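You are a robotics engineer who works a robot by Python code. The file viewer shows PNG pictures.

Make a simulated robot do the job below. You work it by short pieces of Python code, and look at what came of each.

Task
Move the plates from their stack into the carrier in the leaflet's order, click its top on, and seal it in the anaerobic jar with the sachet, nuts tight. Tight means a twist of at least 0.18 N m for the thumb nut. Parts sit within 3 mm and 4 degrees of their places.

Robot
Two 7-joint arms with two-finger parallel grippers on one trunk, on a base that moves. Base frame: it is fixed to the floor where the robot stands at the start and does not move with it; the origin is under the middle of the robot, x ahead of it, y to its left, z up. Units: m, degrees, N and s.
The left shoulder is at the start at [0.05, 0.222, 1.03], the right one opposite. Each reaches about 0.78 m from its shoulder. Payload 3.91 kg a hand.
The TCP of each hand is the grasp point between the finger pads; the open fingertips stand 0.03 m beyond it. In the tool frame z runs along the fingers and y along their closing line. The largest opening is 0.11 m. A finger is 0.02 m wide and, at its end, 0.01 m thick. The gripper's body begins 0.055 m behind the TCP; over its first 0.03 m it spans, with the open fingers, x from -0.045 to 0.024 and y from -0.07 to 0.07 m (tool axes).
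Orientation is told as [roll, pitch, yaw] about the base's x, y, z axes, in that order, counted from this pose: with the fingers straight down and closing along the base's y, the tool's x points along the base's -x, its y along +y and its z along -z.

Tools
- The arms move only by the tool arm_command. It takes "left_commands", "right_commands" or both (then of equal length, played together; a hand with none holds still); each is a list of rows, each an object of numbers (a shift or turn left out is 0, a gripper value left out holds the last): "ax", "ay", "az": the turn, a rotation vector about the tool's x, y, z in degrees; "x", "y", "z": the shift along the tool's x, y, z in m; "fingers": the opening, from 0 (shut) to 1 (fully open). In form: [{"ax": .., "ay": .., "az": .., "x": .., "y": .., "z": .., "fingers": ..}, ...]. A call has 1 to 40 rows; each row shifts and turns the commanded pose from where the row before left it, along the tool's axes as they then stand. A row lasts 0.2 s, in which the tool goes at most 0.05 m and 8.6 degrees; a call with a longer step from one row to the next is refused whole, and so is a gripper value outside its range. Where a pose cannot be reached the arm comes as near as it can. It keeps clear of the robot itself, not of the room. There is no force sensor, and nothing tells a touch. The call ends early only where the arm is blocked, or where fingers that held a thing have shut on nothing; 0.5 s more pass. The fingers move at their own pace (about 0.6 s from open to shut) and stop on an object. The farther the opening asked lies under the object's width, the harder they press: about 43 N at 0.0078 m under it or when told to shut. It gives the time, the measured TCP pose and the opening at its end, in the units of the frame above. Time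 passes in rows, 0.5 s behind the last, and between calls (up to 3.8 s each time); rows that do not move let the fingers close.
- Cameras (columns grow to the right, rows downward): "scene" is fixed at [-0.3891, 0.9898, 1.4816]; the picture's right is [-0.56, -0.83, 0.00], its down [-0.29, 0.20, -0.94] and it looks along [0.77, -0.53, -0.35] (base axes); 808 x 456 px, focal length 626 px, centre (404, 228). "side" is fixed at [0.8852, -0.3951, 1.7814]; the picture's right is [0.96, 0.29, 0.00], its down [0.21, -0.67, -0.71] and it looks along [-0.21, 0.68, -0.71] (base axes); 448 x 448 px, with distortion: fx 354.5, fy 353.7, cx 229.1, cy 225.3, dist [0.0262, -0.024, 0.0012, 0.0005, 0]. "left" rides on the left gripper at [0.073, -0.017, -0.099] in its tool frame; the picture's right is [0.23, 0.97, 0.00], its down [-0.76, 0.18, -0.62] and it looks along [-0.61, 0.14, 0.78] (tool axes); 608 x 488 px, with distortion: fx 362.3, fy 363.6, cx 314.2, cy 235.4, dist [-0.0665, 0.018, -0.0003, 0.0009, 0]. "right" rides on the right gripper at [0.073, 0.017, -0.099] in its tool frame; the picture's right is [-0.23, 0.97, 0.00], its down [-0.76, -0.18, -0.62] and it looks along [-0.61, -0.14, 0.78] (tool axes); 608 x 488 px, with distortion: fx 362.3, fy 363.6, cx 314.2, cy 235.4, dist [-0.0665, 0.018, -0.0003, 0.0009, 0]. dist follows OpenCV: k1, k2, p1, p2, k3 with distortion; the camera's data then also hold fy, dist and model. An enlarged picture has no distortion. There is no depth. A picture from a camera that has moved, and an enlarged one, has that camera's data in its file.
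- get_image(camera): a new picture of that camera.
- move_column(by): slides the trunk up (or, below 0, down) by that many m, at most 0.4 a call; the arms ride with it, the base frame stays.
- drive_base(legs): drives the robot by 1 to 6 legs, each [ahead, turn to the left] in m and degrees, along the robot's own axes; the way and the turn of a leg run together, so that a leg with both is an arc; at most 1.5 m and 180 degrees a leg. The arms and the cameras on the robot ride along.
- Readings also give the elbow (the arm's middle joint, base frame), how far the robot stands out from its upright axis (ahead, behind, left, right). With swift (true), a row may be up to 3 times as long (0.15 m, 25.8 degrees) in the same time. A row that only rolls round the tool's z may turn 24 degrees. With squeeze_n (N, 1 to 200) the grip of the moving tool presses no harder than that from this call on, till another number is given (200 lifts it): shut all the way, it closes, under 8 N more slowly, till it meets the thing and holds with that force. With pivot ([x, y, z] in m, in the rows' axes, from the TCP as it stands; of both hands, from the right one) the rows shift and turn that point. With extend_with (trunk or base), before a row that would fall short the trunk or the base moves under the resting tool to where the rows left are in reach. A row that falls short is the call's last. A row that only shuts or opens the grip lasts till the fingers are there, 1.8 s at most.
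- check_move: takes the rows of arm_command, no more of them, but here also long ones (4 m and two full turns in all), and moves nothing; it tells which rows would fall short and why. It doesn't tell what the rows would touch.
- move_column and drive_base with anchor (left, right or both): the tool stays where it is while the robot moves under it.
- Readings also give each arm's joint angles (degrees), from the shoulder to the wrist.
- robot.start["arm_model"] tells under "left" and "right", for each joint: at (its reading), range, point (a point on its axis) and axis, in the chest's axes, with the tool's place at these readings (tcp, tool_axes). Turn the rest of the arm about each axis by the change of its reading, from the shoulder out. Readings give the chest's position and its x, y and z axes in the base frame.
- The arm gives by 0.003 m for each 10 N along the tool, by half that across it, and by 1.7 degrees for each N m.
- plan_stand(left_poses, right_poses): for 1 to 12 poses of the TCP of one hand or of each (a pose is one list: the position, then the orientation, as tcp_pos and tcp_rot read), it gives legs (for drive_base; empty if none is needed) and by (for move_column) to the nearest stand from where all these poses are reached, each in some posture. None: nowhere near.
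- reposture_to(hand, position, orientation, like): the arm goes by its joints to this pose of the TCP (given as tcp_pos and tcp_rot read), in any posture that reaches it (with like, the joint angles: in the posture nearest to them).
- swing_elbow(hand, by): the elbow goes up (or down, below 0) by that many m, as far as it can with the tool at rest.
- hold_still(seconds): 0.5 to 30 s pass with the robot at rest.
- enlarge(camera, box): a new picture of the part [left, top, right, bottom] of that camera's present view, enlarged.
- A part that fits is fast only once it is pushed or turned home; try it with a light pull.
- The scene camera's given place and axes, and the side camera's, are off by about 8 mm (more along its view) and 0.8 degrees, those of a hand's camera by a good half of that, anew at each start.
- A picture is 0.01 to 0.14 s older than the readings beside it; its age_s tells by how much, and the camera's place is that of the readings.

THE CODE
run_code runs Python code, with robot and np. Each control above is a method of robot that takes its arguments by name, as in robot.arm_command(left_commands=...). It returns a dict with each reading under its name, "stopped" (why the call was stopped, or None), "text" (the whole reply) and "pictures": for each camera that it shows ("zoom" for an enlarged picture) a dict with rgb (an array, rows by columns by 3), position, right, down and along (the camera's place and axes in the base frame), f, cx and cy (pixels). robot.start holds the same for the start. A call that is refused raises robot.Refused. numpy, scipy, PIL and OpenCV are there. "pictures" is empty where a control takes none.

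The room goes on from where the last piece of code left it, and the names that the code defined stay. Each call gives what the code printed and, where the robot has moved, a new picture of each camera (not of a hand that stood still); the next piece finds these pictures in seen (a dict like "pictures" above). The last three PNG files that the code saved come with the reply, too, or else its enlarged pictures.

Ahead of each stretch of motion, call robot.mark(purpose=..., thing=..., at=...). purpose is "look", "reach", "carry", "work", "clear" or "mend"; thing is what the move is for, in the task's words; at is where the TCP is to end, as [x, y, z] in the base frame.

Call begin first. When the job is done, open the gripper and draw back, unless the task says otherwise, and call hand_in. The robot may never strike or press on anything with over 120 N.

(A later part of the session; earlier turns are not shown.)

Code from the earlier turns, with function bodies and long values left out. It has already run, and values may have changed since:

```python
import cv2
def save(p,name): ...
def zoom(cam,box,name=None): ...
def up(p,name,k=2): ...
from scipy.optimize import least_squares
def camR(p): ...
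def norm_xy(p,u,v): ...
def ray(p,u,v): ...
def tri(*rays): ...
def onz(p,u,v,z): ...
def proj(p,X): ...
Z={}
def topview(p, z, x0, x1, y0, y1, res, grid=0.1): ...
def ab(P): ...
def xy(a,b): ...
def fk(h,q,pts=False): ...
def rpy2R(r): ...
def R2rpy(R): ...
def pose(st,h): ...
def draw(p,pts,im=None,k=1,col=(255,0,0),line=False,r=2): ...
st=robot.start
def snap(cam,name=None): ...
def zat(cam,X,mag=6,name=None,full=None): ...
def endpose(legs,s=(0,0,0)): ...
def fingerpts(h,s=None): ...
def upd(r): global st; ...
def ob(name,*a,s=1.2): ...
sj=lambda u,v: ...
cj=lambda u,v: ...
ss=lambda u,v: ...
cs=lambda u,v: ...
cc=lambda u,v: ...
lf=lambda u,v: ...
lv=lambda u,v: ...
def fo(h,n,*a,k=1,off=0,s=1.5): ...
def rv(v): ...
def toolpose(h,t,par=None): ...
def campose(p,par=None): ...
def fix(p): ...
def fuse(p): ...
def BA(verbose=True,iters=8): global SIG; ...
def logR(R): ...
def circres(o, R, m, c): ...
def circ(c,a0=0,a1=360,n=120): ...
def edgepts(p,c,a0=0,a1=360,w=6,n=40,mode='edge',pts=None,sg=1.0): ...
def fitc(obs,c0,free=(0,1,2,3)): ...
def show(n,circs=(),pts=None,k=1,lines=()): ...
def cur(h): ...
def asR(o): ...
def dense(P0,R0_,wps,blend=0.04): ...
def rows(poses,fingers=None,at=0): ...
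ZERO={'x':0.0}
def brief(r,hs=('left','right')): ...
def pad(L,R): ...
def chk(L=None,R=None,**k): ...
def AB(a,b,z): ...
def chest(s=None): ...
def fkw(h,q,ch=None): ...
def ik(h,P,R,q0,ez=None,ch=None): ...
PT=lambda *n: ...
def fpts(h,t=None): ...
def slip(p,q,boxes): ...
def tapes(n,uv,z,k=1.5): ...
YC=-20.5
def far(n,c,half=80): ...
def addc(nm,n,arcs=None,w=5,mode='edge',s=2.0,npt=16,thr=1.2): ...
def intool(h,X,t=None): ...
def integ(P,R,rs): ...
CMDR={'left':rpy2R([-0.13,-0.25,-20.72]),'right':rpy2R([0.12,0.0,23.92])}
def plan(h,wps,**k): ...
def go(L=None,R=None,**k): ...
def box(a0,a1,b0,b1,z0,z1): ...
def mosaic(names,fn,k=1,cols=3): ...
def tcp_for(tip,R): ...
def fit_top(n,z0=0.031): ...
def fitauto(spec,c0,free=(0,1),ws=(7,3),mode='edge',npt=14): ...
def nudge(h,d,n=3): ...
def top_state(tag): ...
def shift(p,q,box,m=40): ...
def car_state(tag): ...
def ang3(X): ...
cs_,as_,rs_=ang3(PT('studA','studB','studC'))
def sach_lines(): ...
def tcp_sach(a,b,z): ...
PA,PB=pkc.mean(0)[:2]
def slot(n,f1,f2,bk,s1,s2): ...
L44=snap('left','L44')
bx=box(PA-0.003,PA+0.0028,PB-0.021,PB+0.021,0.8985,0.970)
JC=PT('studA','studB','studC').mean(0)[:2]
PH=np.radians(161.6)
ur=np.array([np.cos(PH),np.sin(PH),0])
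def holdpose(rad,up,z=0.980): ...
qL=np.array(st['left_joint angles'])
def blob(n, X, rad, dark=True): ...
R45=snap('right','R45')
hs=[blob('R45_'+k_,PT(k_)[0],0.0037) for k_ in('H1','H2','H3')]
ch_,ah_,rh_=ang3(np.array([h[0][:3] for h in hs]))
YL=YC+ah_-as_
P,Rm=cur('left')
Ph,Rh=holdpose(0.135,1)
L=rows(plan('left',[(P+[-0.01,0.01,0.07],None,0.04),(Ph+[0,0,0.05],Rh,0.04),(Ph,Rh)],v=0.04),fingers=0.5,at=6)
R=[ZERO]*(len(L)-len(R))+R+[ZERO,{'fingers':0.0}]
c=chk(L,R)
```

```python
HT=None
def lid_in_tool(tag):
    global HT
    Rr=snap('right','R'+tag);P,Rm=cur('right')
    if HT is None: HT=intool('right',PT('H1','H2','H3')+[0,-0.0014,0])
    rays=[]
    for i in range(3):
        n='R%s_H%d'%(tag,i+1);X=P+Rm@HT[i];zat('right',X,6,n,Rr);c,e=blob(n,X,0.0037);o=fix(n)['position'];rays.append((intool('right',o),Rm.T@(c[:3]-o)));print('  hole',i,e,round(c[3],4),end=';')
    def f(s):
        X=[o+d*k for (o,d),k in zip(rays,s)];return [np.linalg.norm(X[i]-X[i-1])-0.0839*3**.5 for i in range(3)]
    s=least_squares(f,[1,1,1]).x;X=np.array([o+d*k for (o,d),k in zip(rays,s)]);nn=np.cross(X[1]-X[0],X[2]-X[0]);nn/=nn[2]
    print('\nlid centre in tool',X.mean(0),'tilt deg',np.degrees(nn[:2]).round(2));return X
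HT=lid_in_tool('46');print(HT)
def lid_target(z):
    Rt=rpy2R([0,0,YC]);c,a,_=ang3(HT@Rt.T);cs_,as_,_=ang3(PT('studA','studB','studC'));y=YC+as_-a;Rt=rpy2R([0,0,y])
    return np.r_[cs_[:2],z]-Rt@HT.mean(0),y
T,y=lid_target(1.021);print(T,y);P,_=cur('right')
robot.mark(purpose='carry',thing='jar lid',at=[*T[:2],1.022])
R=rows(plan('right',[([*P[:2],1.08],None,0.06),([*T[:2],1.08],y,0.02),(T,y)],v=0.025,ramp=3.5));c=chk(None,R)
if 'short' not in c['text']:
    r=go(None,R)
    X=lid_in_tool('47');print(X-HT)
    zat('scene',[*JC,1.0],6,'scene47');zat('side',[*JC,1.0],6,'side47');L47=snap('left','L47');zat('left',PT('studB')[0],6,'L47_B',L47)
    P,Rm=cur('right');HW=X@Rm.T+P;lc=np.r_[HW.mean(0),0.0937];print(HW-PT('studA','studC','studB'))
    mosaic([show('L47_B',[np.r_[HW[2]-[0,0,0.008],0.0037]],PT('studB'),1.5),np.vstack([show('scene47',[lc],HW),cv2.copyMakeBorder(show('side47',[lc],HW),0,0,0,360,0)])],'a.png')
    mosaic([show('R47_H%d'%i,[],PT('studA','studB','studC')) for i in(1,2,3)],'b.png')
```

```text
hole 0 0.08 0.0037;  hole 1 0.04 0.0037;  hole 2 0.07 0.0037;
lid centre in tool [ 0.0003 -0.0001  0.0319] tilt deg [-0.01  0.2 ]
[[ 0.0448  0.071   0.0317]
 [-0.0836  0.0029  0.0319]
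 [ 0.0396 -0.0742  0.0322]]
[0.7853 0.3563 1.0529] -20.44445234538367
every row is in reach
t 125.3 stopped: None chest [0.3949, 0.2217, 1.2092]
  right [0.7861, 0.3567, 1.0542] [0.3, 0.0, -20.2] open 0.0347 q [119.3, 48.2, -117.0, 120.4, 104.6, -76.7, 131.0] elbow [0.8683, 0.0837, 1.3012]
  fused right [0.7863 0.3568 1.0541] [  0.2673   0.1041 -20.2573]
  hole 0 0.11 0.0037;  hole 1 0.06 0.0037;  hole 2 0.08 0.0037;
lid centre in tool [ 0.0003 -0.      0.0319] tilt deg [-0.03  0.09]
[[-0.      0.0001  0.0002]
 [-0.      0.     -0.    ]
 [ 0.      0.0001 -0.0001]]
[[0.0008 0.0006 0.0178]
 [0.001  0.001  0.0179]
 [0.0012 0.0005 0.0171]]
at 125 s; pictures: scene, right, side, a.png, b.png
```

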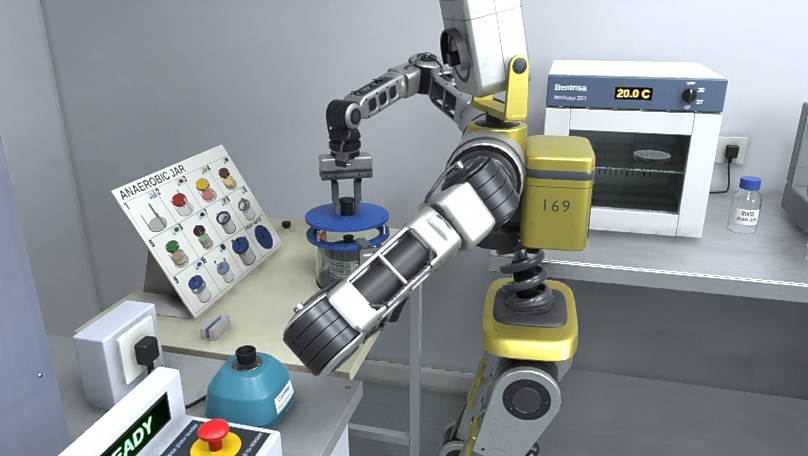

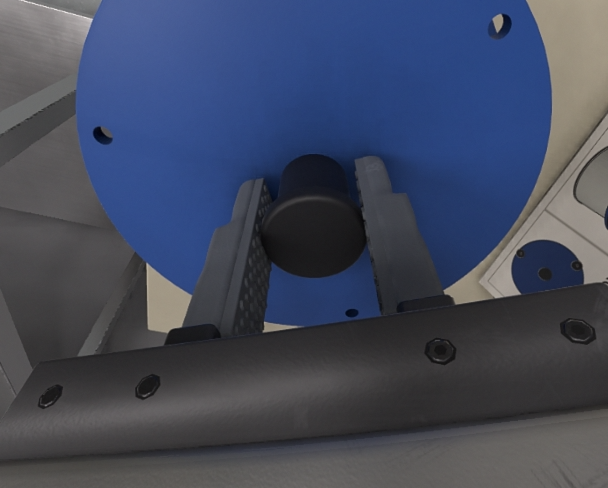

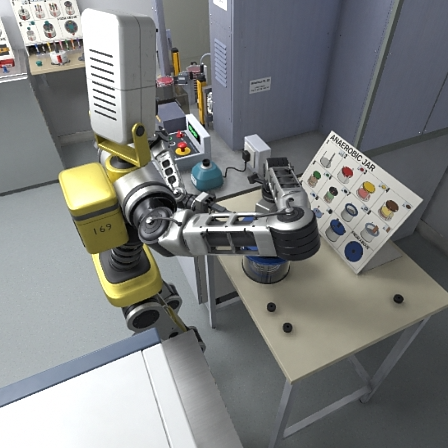

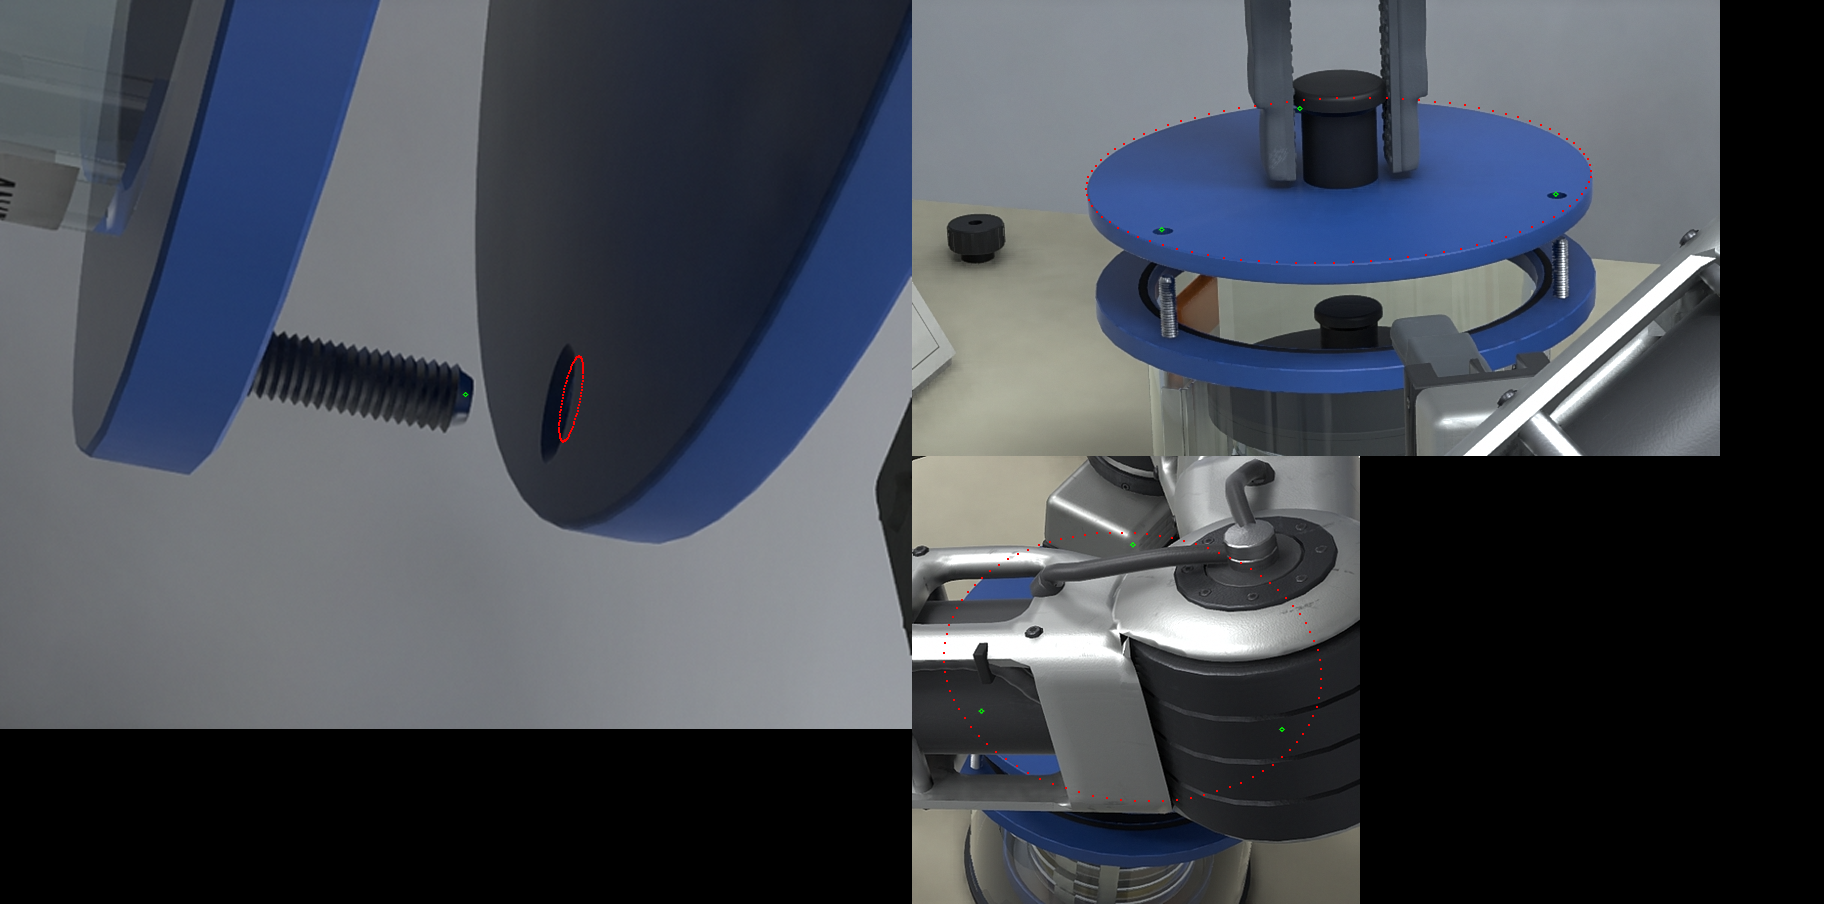

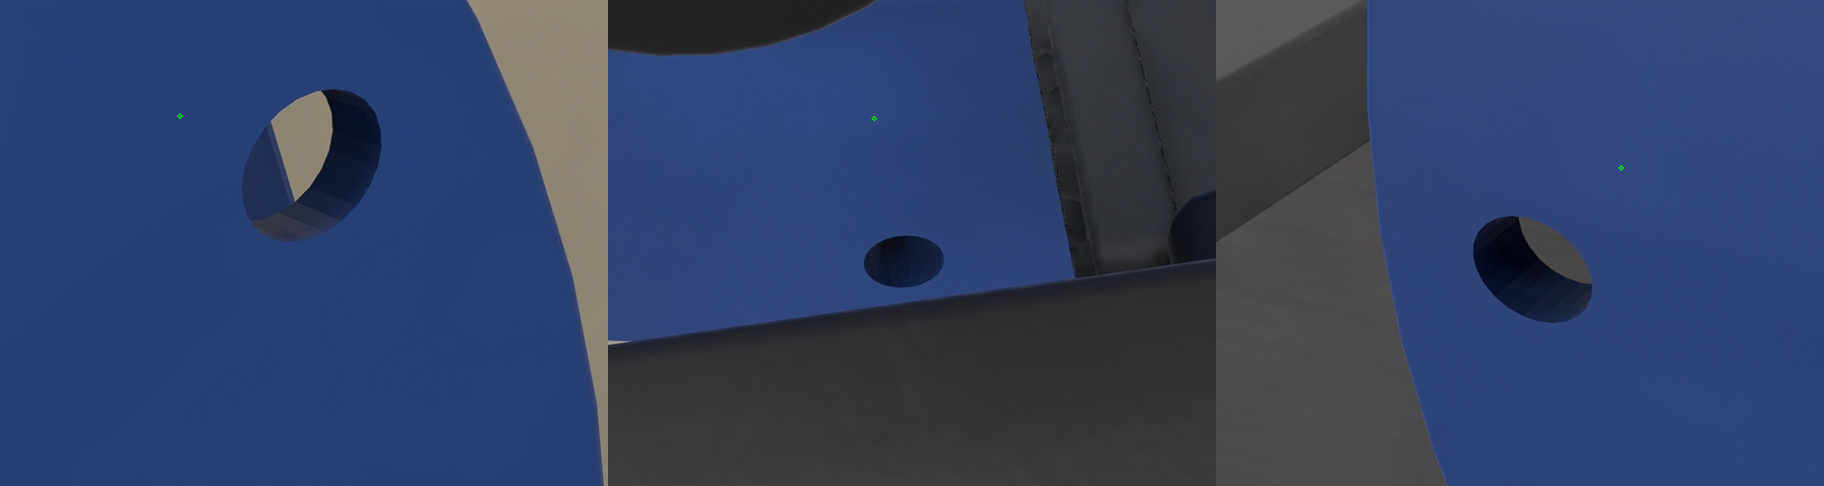

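```python
HT=X;R=nudge('right',[-0.0007,-0.0003,-0.006],2);R[0]['az']=0.1
r=go(None,R+nudge('right',[0,0,-0.0075],3))
X=lid_in_tool('48');P,Rm=cur('right');HW=X@Rm.T+P;print(HW-PT('studA','studC','studB'))
zat('scene',[*JC,1.0],6,'scene48');zat('left',PT('studB')[0],6,'L48_B')
mosaic([show('R48_H%d'%i,[],PT('studA','studB','studC')) for i in(1,2,3)]+['L48_B',Z['scene48']['rgb'][:,130:738]],'a.png')
```

```text
t 126.6 stopped: None chest [0.395, 0.2216, 1.2092]
  right [0.7854, 0.3555, 1.0401] [0.3, 0.2, -20.3] open 0.0347 q [117.7, 48.2, -117.8, 120.9, 102.5, -75.2, 131.8] elbow [0.8725, 0.0882, 1.2975]
  fused right [0.7859 0.3557 1.0399] [  0.204    0.1681 -20.306 ]
  hole 0 0.12 0.0037;  hole 1 0.07 0.0037;  hole 2 0.14 0.0037;
lid centre in tool [ 0.0004 -0.0001  0.0319] tilt deg [0.23 0.13]
[[ 0.0003 -0.0005  0.0039]
 [ 0.0004 -0.0002  0.0032]
 [ 0.0006 -0.0005  0.0032]]
at 127 s; pictures: scene, right, side, a.png
```

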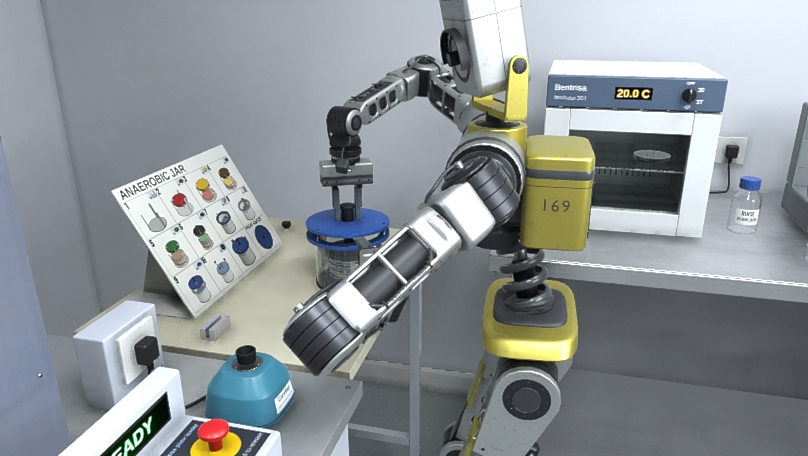

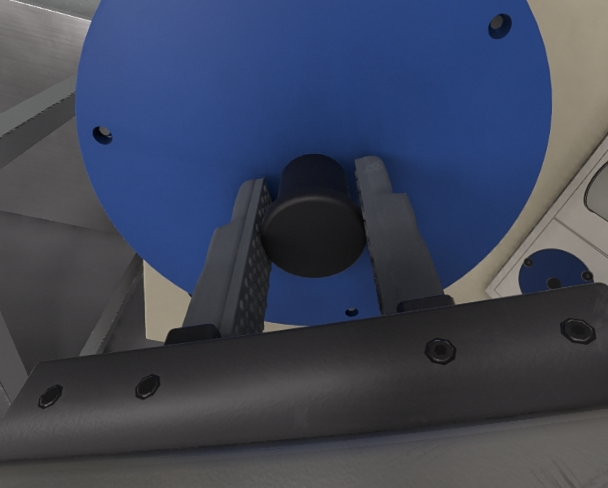

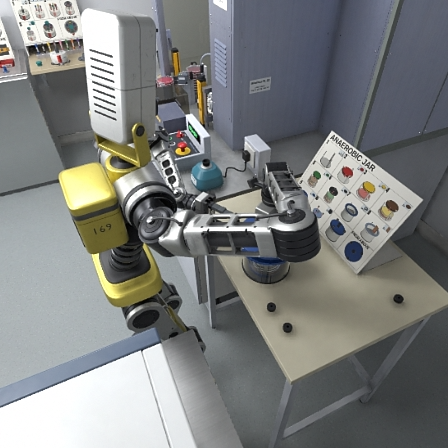

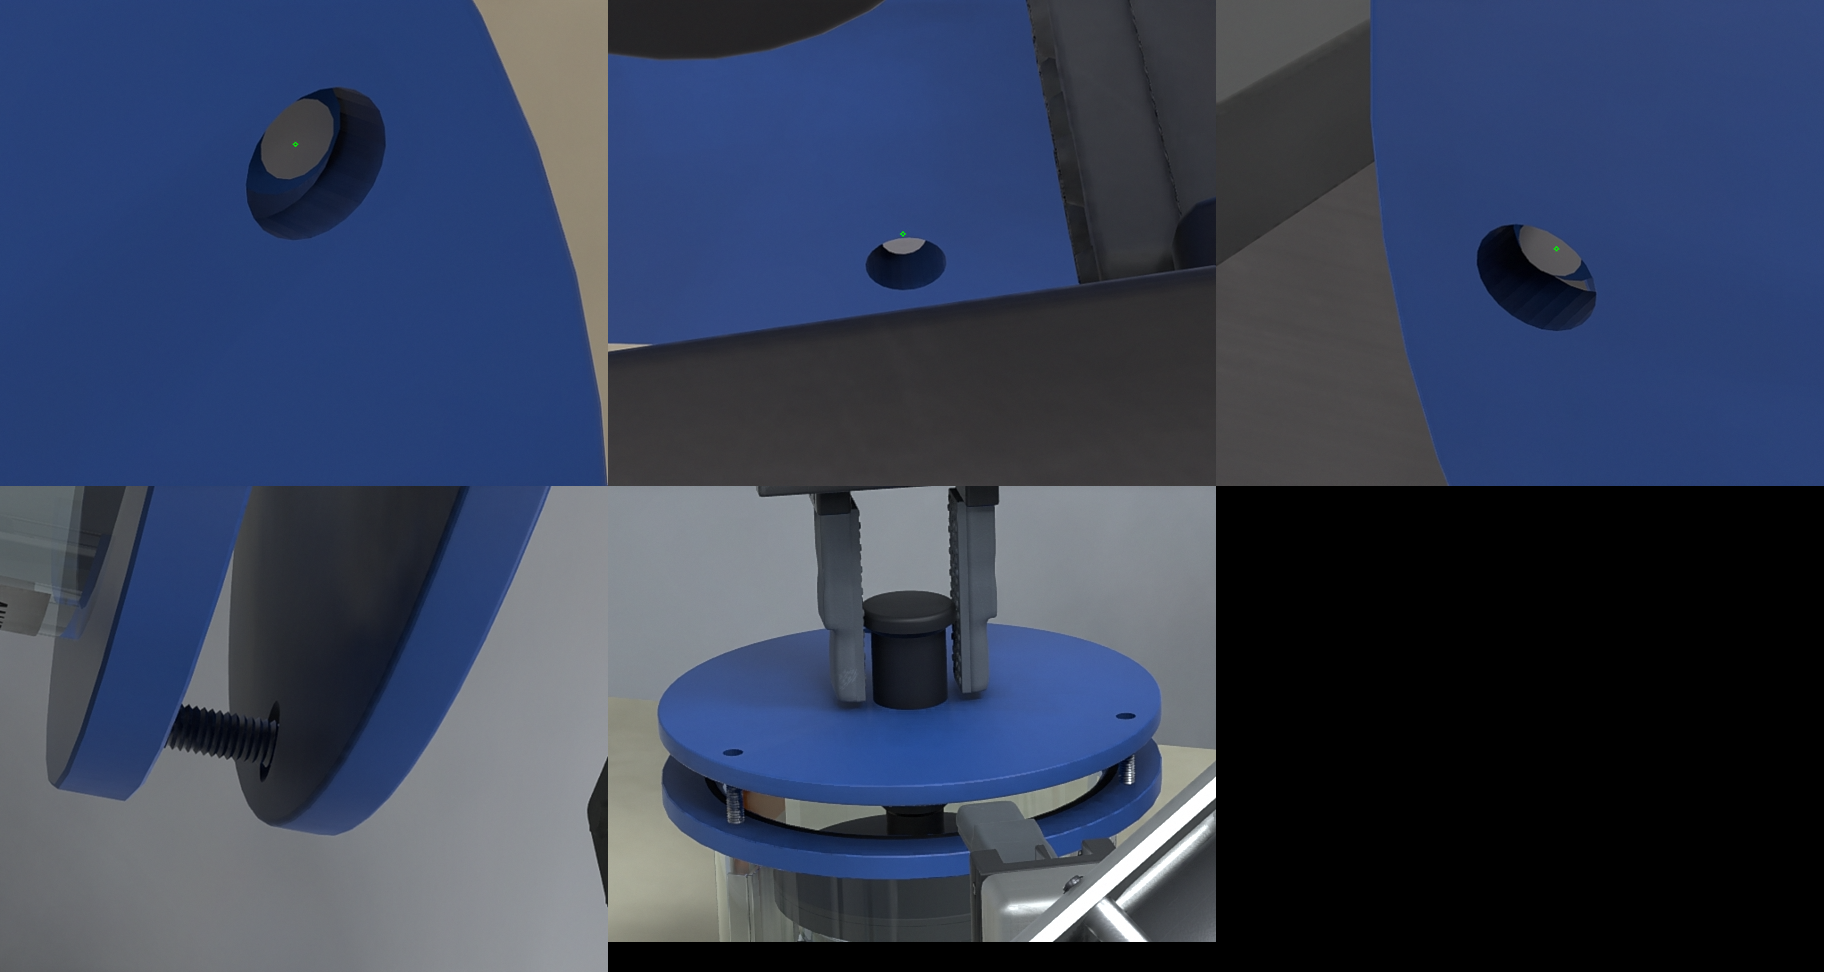

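```python
r=go(None,nudge('right',[0,0,-0.0205],6))
X=lid_in_tool('49') if False else None
zat('scene',[*JC,1.0],6,'scene49');zat('left',PT('studB')[0]-[0,0,0.015],5,'L49_B')
print('jar shift',shift(Z['scene47'],Z['scene49'],(240,385,330,450),10))
n1=PT('nut1')[0];print(PT('nut1','nut2','nut3'))
cs=[np.r_[n1[:2],n1[2],0.0125],np.r_[n1[:2],n1[2]-0.012,0.0125],np.r_[n1[:2],0.8603,0.007]]
im=show('scene0_nut12',cs,k=4)[900:1260,1380:1780]
mosaic(['L49_B',Z['scene49']['rgb'][:,130:738],im],'a.png')
```

```text
t 128.0 stopped: None chest [0.3946, 0.2215, 1.2094]
  right [0.7841, 0.3555, 1.0221] [0.0, 0.0, -20.2] open 0.0347 q [115.3, 47.6, -118.7, 120.9, 100.0, -73.5, 132.7] elbow [0.874, 0.0926, 1.2932]
  fused right [0.7845 0.3561 1.0226] [ -0.0399  -0.0715 -20.1671]
jar shift [0. 0. 1.]
[[0.8368 0.1957 0.8777]
 [0.8938 0.1441 0.8778]
 [1.1928 0.3341 0.8776]]
at 128 s; pictures: scene, right, side, a.png
```

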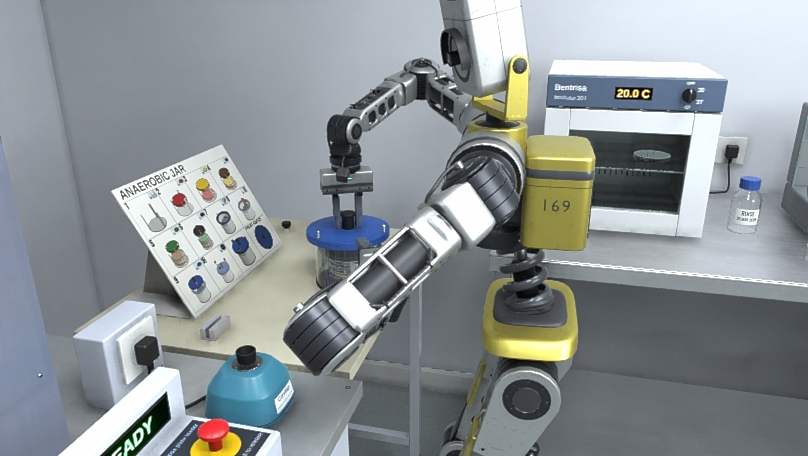

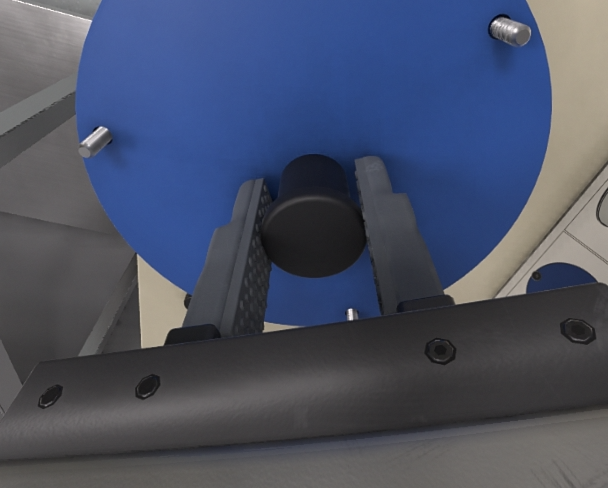

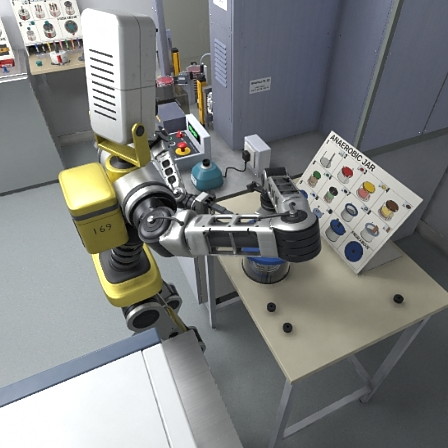

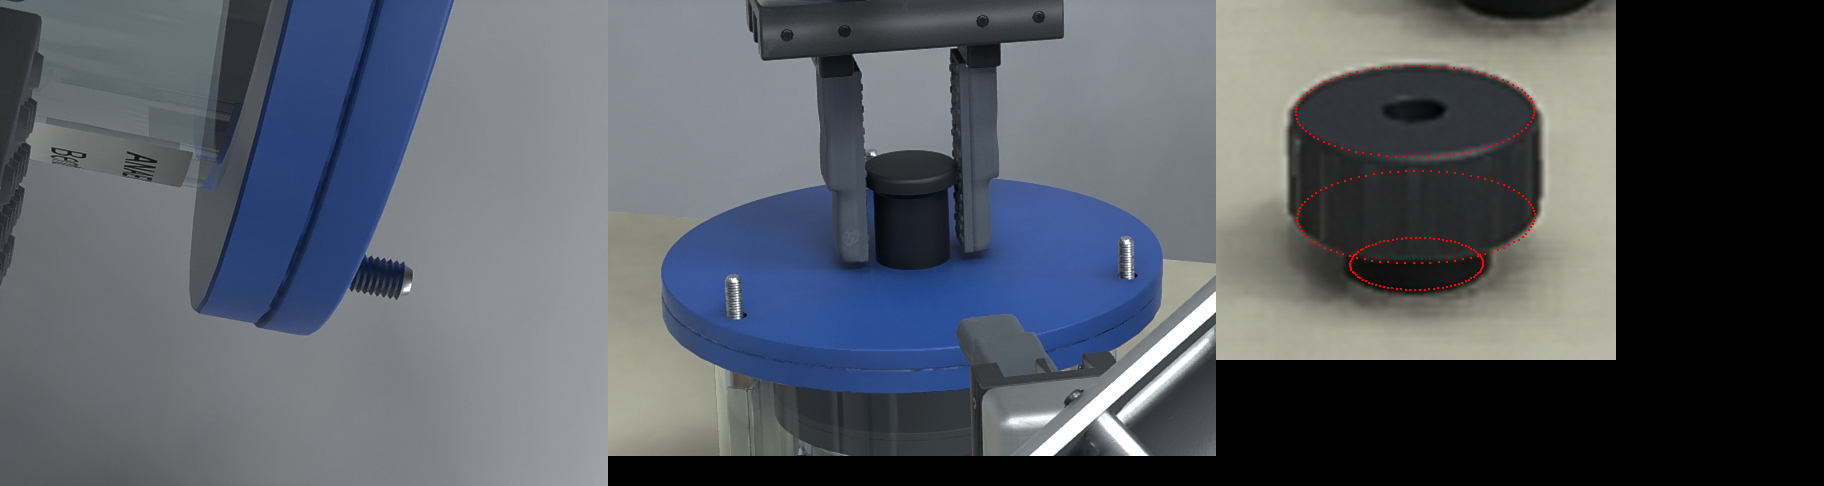

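```python
P,_=cur('right');N1=PT('nut1')[0]
qR=np.array(st['right_joint angles'])
for nm,Pp,y in(('nut1',[*N1[:2],0.893],110),('B',[*PT('studB')[0][:2],1.04],110),('B',[*PT('studB')[0][:2],1.023],110),('C',[*PT('studC')[0][:2],1.04],110),('A',[*PT('studA')[0][:2],1.04],110),('nut2',[*PT('nut2')[0][:2],0.893],110)):
    q,e=ik('right',Pp,y,np.r_[qR[:6],0],1.26);print(nm,q.round(0),round(e,4))
robot.mark(purpose='reach',thing='thumb nut',at=[*N1[:2],0.893])
P0=P+[0,0,-0.002]
R=[{'fingers':0.5}]+rows(plan('right',[([*P[:2],1.085],None,0.025),([*N1[:2],1.075],90,0.04),([*N1[:2],0.98],110,0.02),([*N1[:2],0.925],110)],v=0.035,w=8.3,start=(P0,CMDR['right'])),fingers=0.42,at=10)
Ph2,Rh=holdpose(0.0795,1,0.980)
L=[ZERO]*8+rows(plan('left',[(Ph2,Rh)],v=0.014),fingers=0.33,at=0);print(len(R))
c=chk(L,R)
if 'short' not in c['text']:
    r=go(L,R)
    R50=snap('right','R50');zat('right',N1,4,'R50_n',R50);L50=snap('left','L50');zat('left',np.r_[JC,0.98]+ur*0.09,2,'L50_j',L50);zat('scene',[*JC,1.0],6,'scene50')
    mosaic([show('R50_n',[np.r_[N1,0.0125],np.r_[N1,0.0033]],k=1.5),show('L50_j',[np.r_[JC,0.990,0.0937],np.r_[JC,0.971,0.0937]],fpts('left'),k=1.5)],'a.png')
```

```text
nut1 [ 115.   78. -147.  127.   73.  -62.  -15.] 0.0
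B [ 107.   55. -103.  139.   97.  -83.   17.] 0.0
B [ 108.   55. -108.  139.   94.  -80.   17.] 0.0
C [ 109.   58. -110.  112.   98.  -83.  -14.] 0.0
A [ 102.   34. -101.  106.   99.  -83.    5.] 0.0
nut2 [-26. 103.  -9. 118.  83. -53. -33.] 0.0
23
every row is in reach
t 133.4 stopped: None chest [0.3947, 0.2226, 1.2081]
  left [0.6819, 0.3902, 0.9801] [89.9, 0.1, -108.1] open 0.0362 q [54.9, 31.8, -106.4, 120.5, -60.4, -36.5, 19.4] elbow [0.3243, 0.6651, 1.0539]
  right [0.8364, 0.195, 0.9242] [-0.2, -0.2, 110.0] open 0.0464 q [100.1, 85.6, -122.0, 130.4, 75.8, -72.7, -18.4] elbow [0.8255, -0.0807, 1.204]
  fused left [0.6827 0.3905 0.9806] [  89.8873    0.1443 -108.1802]
  fused right [0.8365 0.1954 0.924 ] [ -0.2195  -0.1995 109.9955]
at 133 s; pictures: scene, right, left, side, a.png
```

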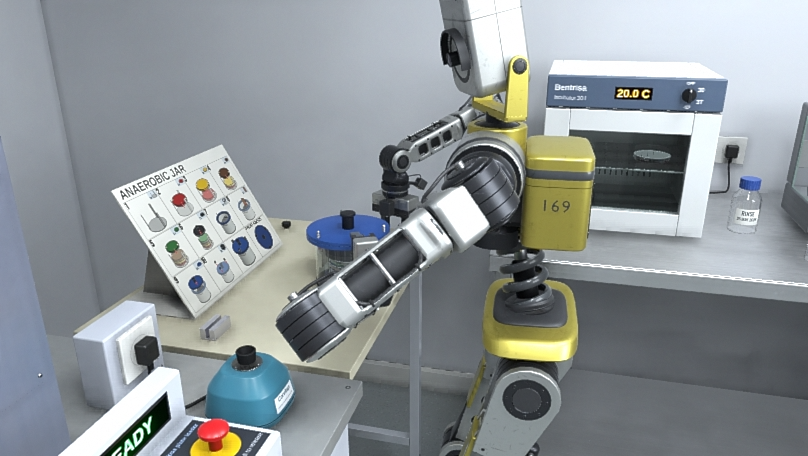

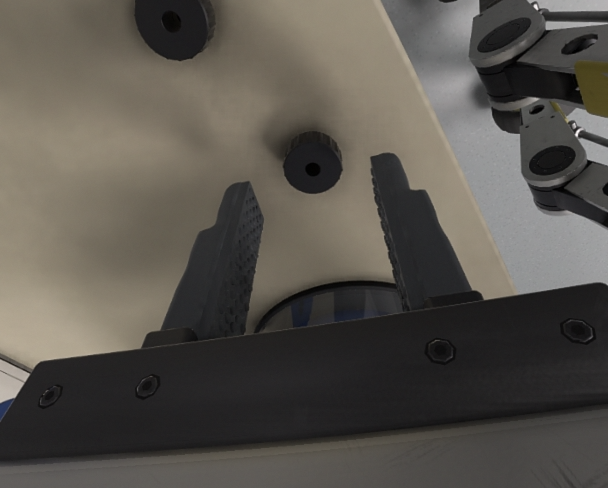

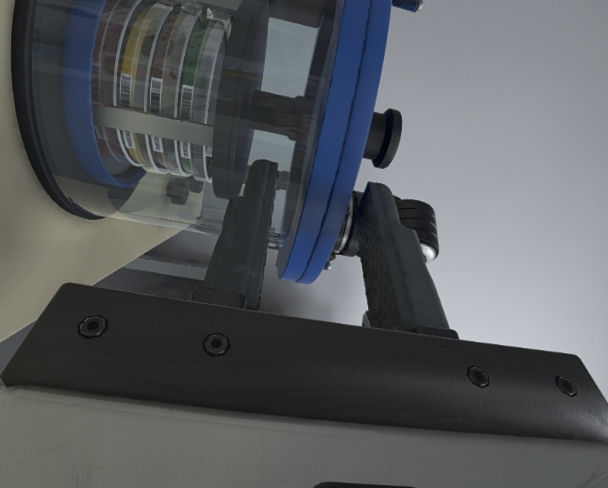

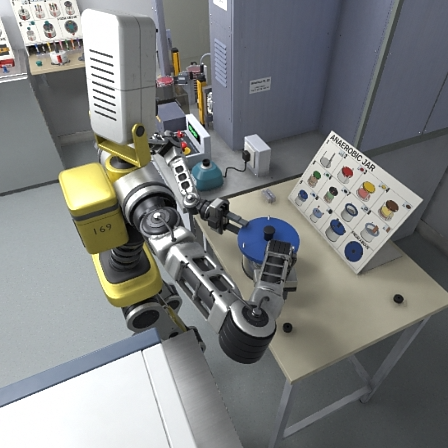

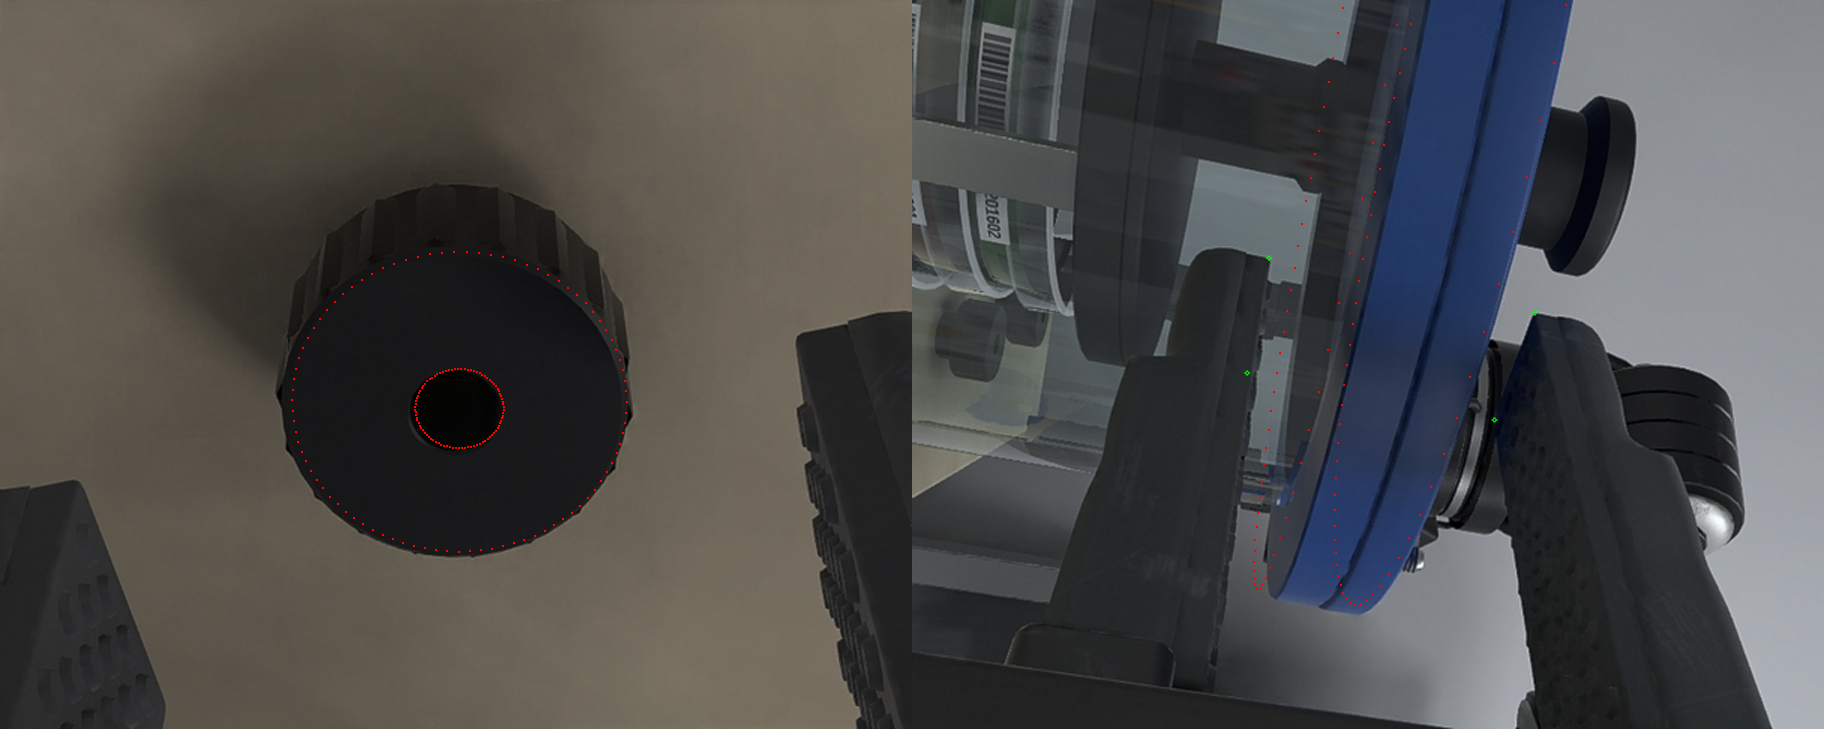

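```python
def nutfit(n,X):
    q=fix(n);o=q['position'];a=np.degrees(np.arctan2(X[1]-o[1],X[0]-o[0]));c=np.r_[X,0.0034]
    for w in(14,5,2):
        c,e=fitc([(n,edgepts(n,c,0,345,w,24))],c,(0,1) if w>2 else (0,1,3))
    c2=np.r_[c[:3],0.013]
    for w in(6,3):
        c2,e2=fitc([(n,edgepts(n,c2,a-55,a+55,w,24))],c2,(3,))
    return c,e,c2[3],e2
c,e,NR,e2=nutfit('R50_n',N1);print(c,e,NR,e2,cur('right')[0])
R=rows(plan('right',[([*c[:2],0.8936],110)],v=0.015))+[ZERO,{'fingers':0.0}]
L=nudge('left',[0,0,0.0004],1)+[ZERO]*(len(R)-2)+[{'fingers':0.0}]
r=go(L,R,squeeze_n=30)
R51=snap('right','R51');zat('right',N1,4,'R51_n',R51);c,e,nr,e2=nutfit('R51_n',N1);NT=intool('right',c[:3]);print(c,e,nr,e2,NT)
zat('scene',[*JC,1.0],6,'scene51');print('jar',shift(Z['scene50'],Z['scene51'],(180,260,300,380),10))
SBp=PT('studB')[0];P,_=cur('right');Y0=285
T=np.r_[SBp[:2],SBp[2]+0.018+0.008]-rpy2R([0,0,Y0])@NT
R=rows(plan('right',[([*P[:2],1.0],110,0.03),([*P[:2],1.075],150,0.035),([*T[:2],1.075],265,0.02),(T,Y0)],v=0.035,w=8.4));print(len(R))
c=chk(None,R);c2=chk(None,R+[{'z':0.008},{'az':160,'z':0.007},{'az':160,'z':0.007}])
```

```text
[0.837  0.1959 0.8777 0.0034] 0.13 0.01282726342486401 0.26 [0.8365 0.1954 0.924 ]
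t 139.7 stopped: None chest [0.3939, 0.2223, 1.2082]
  left [0.6836, 0.3906, 0.9818] [90.1, 0.1, -108.2] open 0.0167 q [55.7, 31.6, -107.1, 120.4, -60.8, -37.1, 20.5] elbow [0.3247, 0.6656, 1.0573]
  right [0.8364, 0.1961, 0.8941] [-0.3, -0.1, 110.0] open 0.0242 q [95.1, 82.7, -124.3, 127.4, 71.6, -66.6, -16.7] elbow [0.8314, -0.07, 1.2004]
  fused left [0.6834 0.3904 0.9816] [  90.0936    0.0548 -108.2311]
  fused right [0.8373 0.196  0.8937] [ -0.3423  -0.1722 110.0201]
[0.8372 0.1977 0.8777 0.0034] 0.11 0.012917009122900515 0.25 [-0.0015 -0.0004  0.016 ]
jar [0. 0. 1.]
26
every row is in reach
every row is in reach
at 144 s; pictures: scene, right, left, side, 465_zoom.png, 466_zoom.png
```

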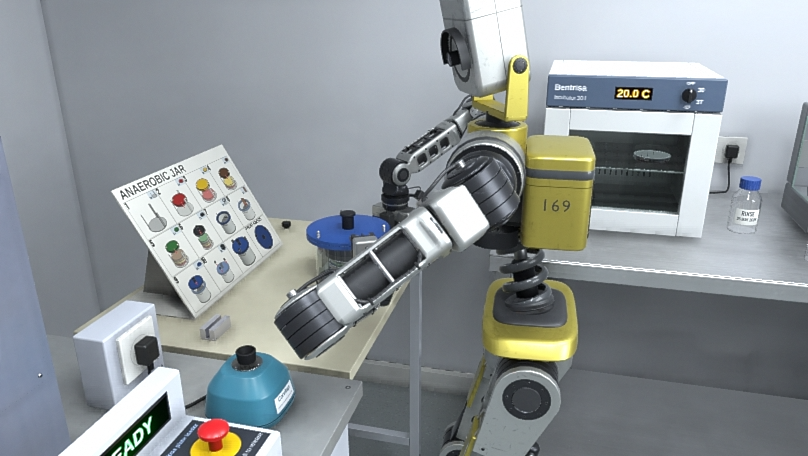

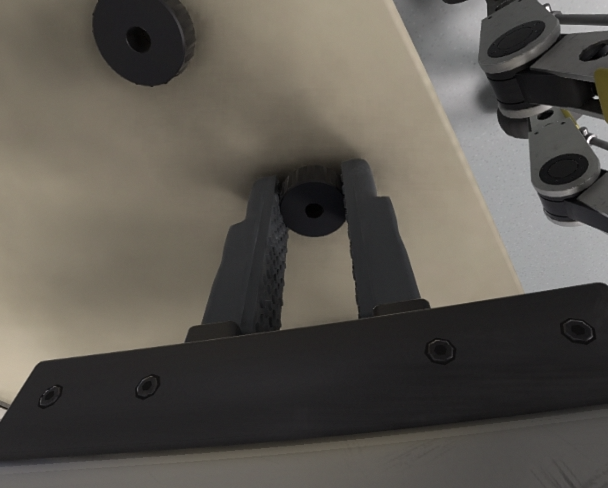

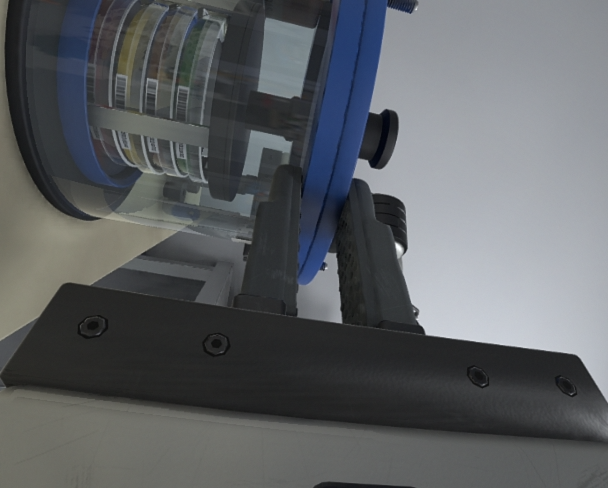

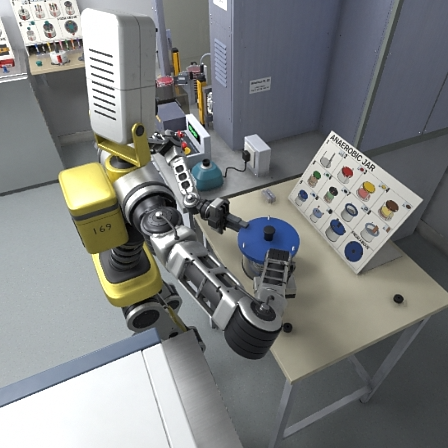

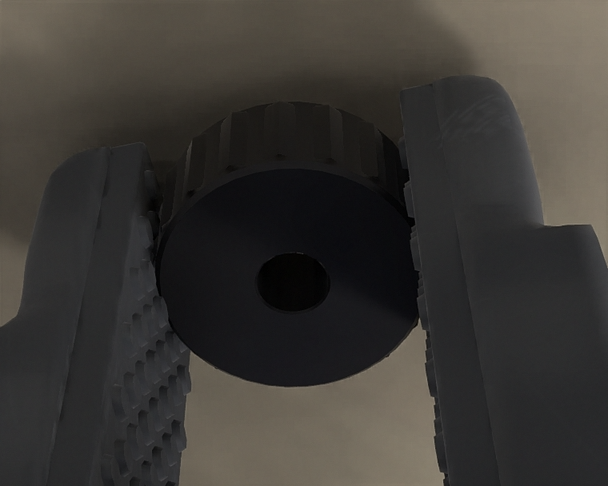

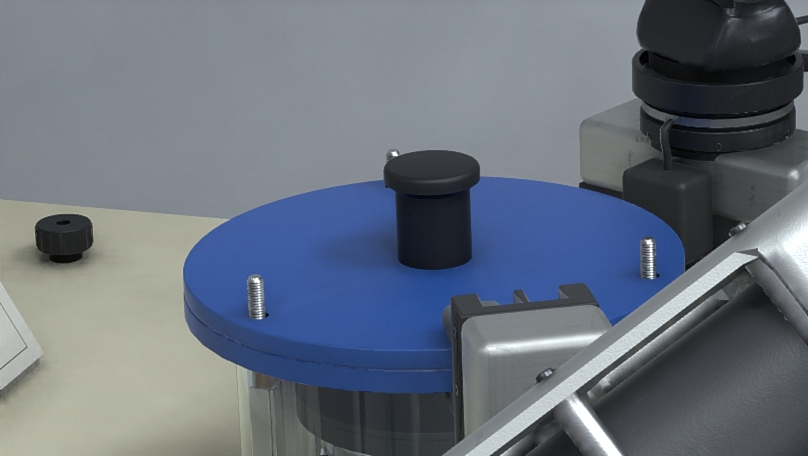

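```python
def nut_now(tag,mag=4,dz=0.0):
    Rr=snap('right','R'+tag);P,Rm=cur('right');X=P+Rm@NT;zat('right',X-[0,0,dz],mag,'R%s_n'%tag,Rr);c,e,nr,e2=nutfit('R%s_n'%tag,X);t=intool('right',c[:3]);print('nut',c,e,round(nr,5),e2,'in tool',t);return t
t=nut_now('52')
if np.linalg.norm(t-NT)<0.001:
    NT=t
    robot.mark(purpose='carry',thing='thumb nut',at=(T-[0,0,0.01]).tolist())
    r=go(None,R)
    NT=nut_now('53',3,0.015)
    zat('scene',SBp,6,'scene53');zat('left',SBp,6,'L53_B');P,Rm=cur('right');NB=P+Rm@(NT+[0,0,0.0177]);print(NB-SBp)
    mosaic([show('R53_n',[np.r_[SBp[:2],0.990,0.003],np.r_[JC,0.990,0.0937]],[SBp],k=1.5),np.vstack([show('scene53',[],[SBp,NB]),cv2.copyMakeBorder(show('L53_B',[],[SBp,NB]),0,0,0,200,0)])],'a.png')
```

```text
nut [0.8372 0.1977 0.8777 0.0034] 0.18 0.01293 0.25 in tool [-0.0015 -0.0004  0.016 ]
t 152.1 stopped: None chest [0.3939, 0.2223, 1.208]
  right [0.723, 0.3015, 1.0461] [0.1, 0.2, -75.1] open 0.0242 q [106.5, 55.9, -100.3, 138.6, 98.5, -85.4, -158.5] elbow [0.8786, 0.0572, 1.2547]
  fused right [0.7231 0.3022 1.0468] [  0.0618   0.1523 -75.136 ]
nut [0.7232 0.3007 1.0307 0.0034] 0.15 0.01287 0.25 in tool [-0.0015 -0.0004  0.016 ]
[0.001  0.0001 0.0084]
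at 156 s; pictures: scene, right, side, a.png
```

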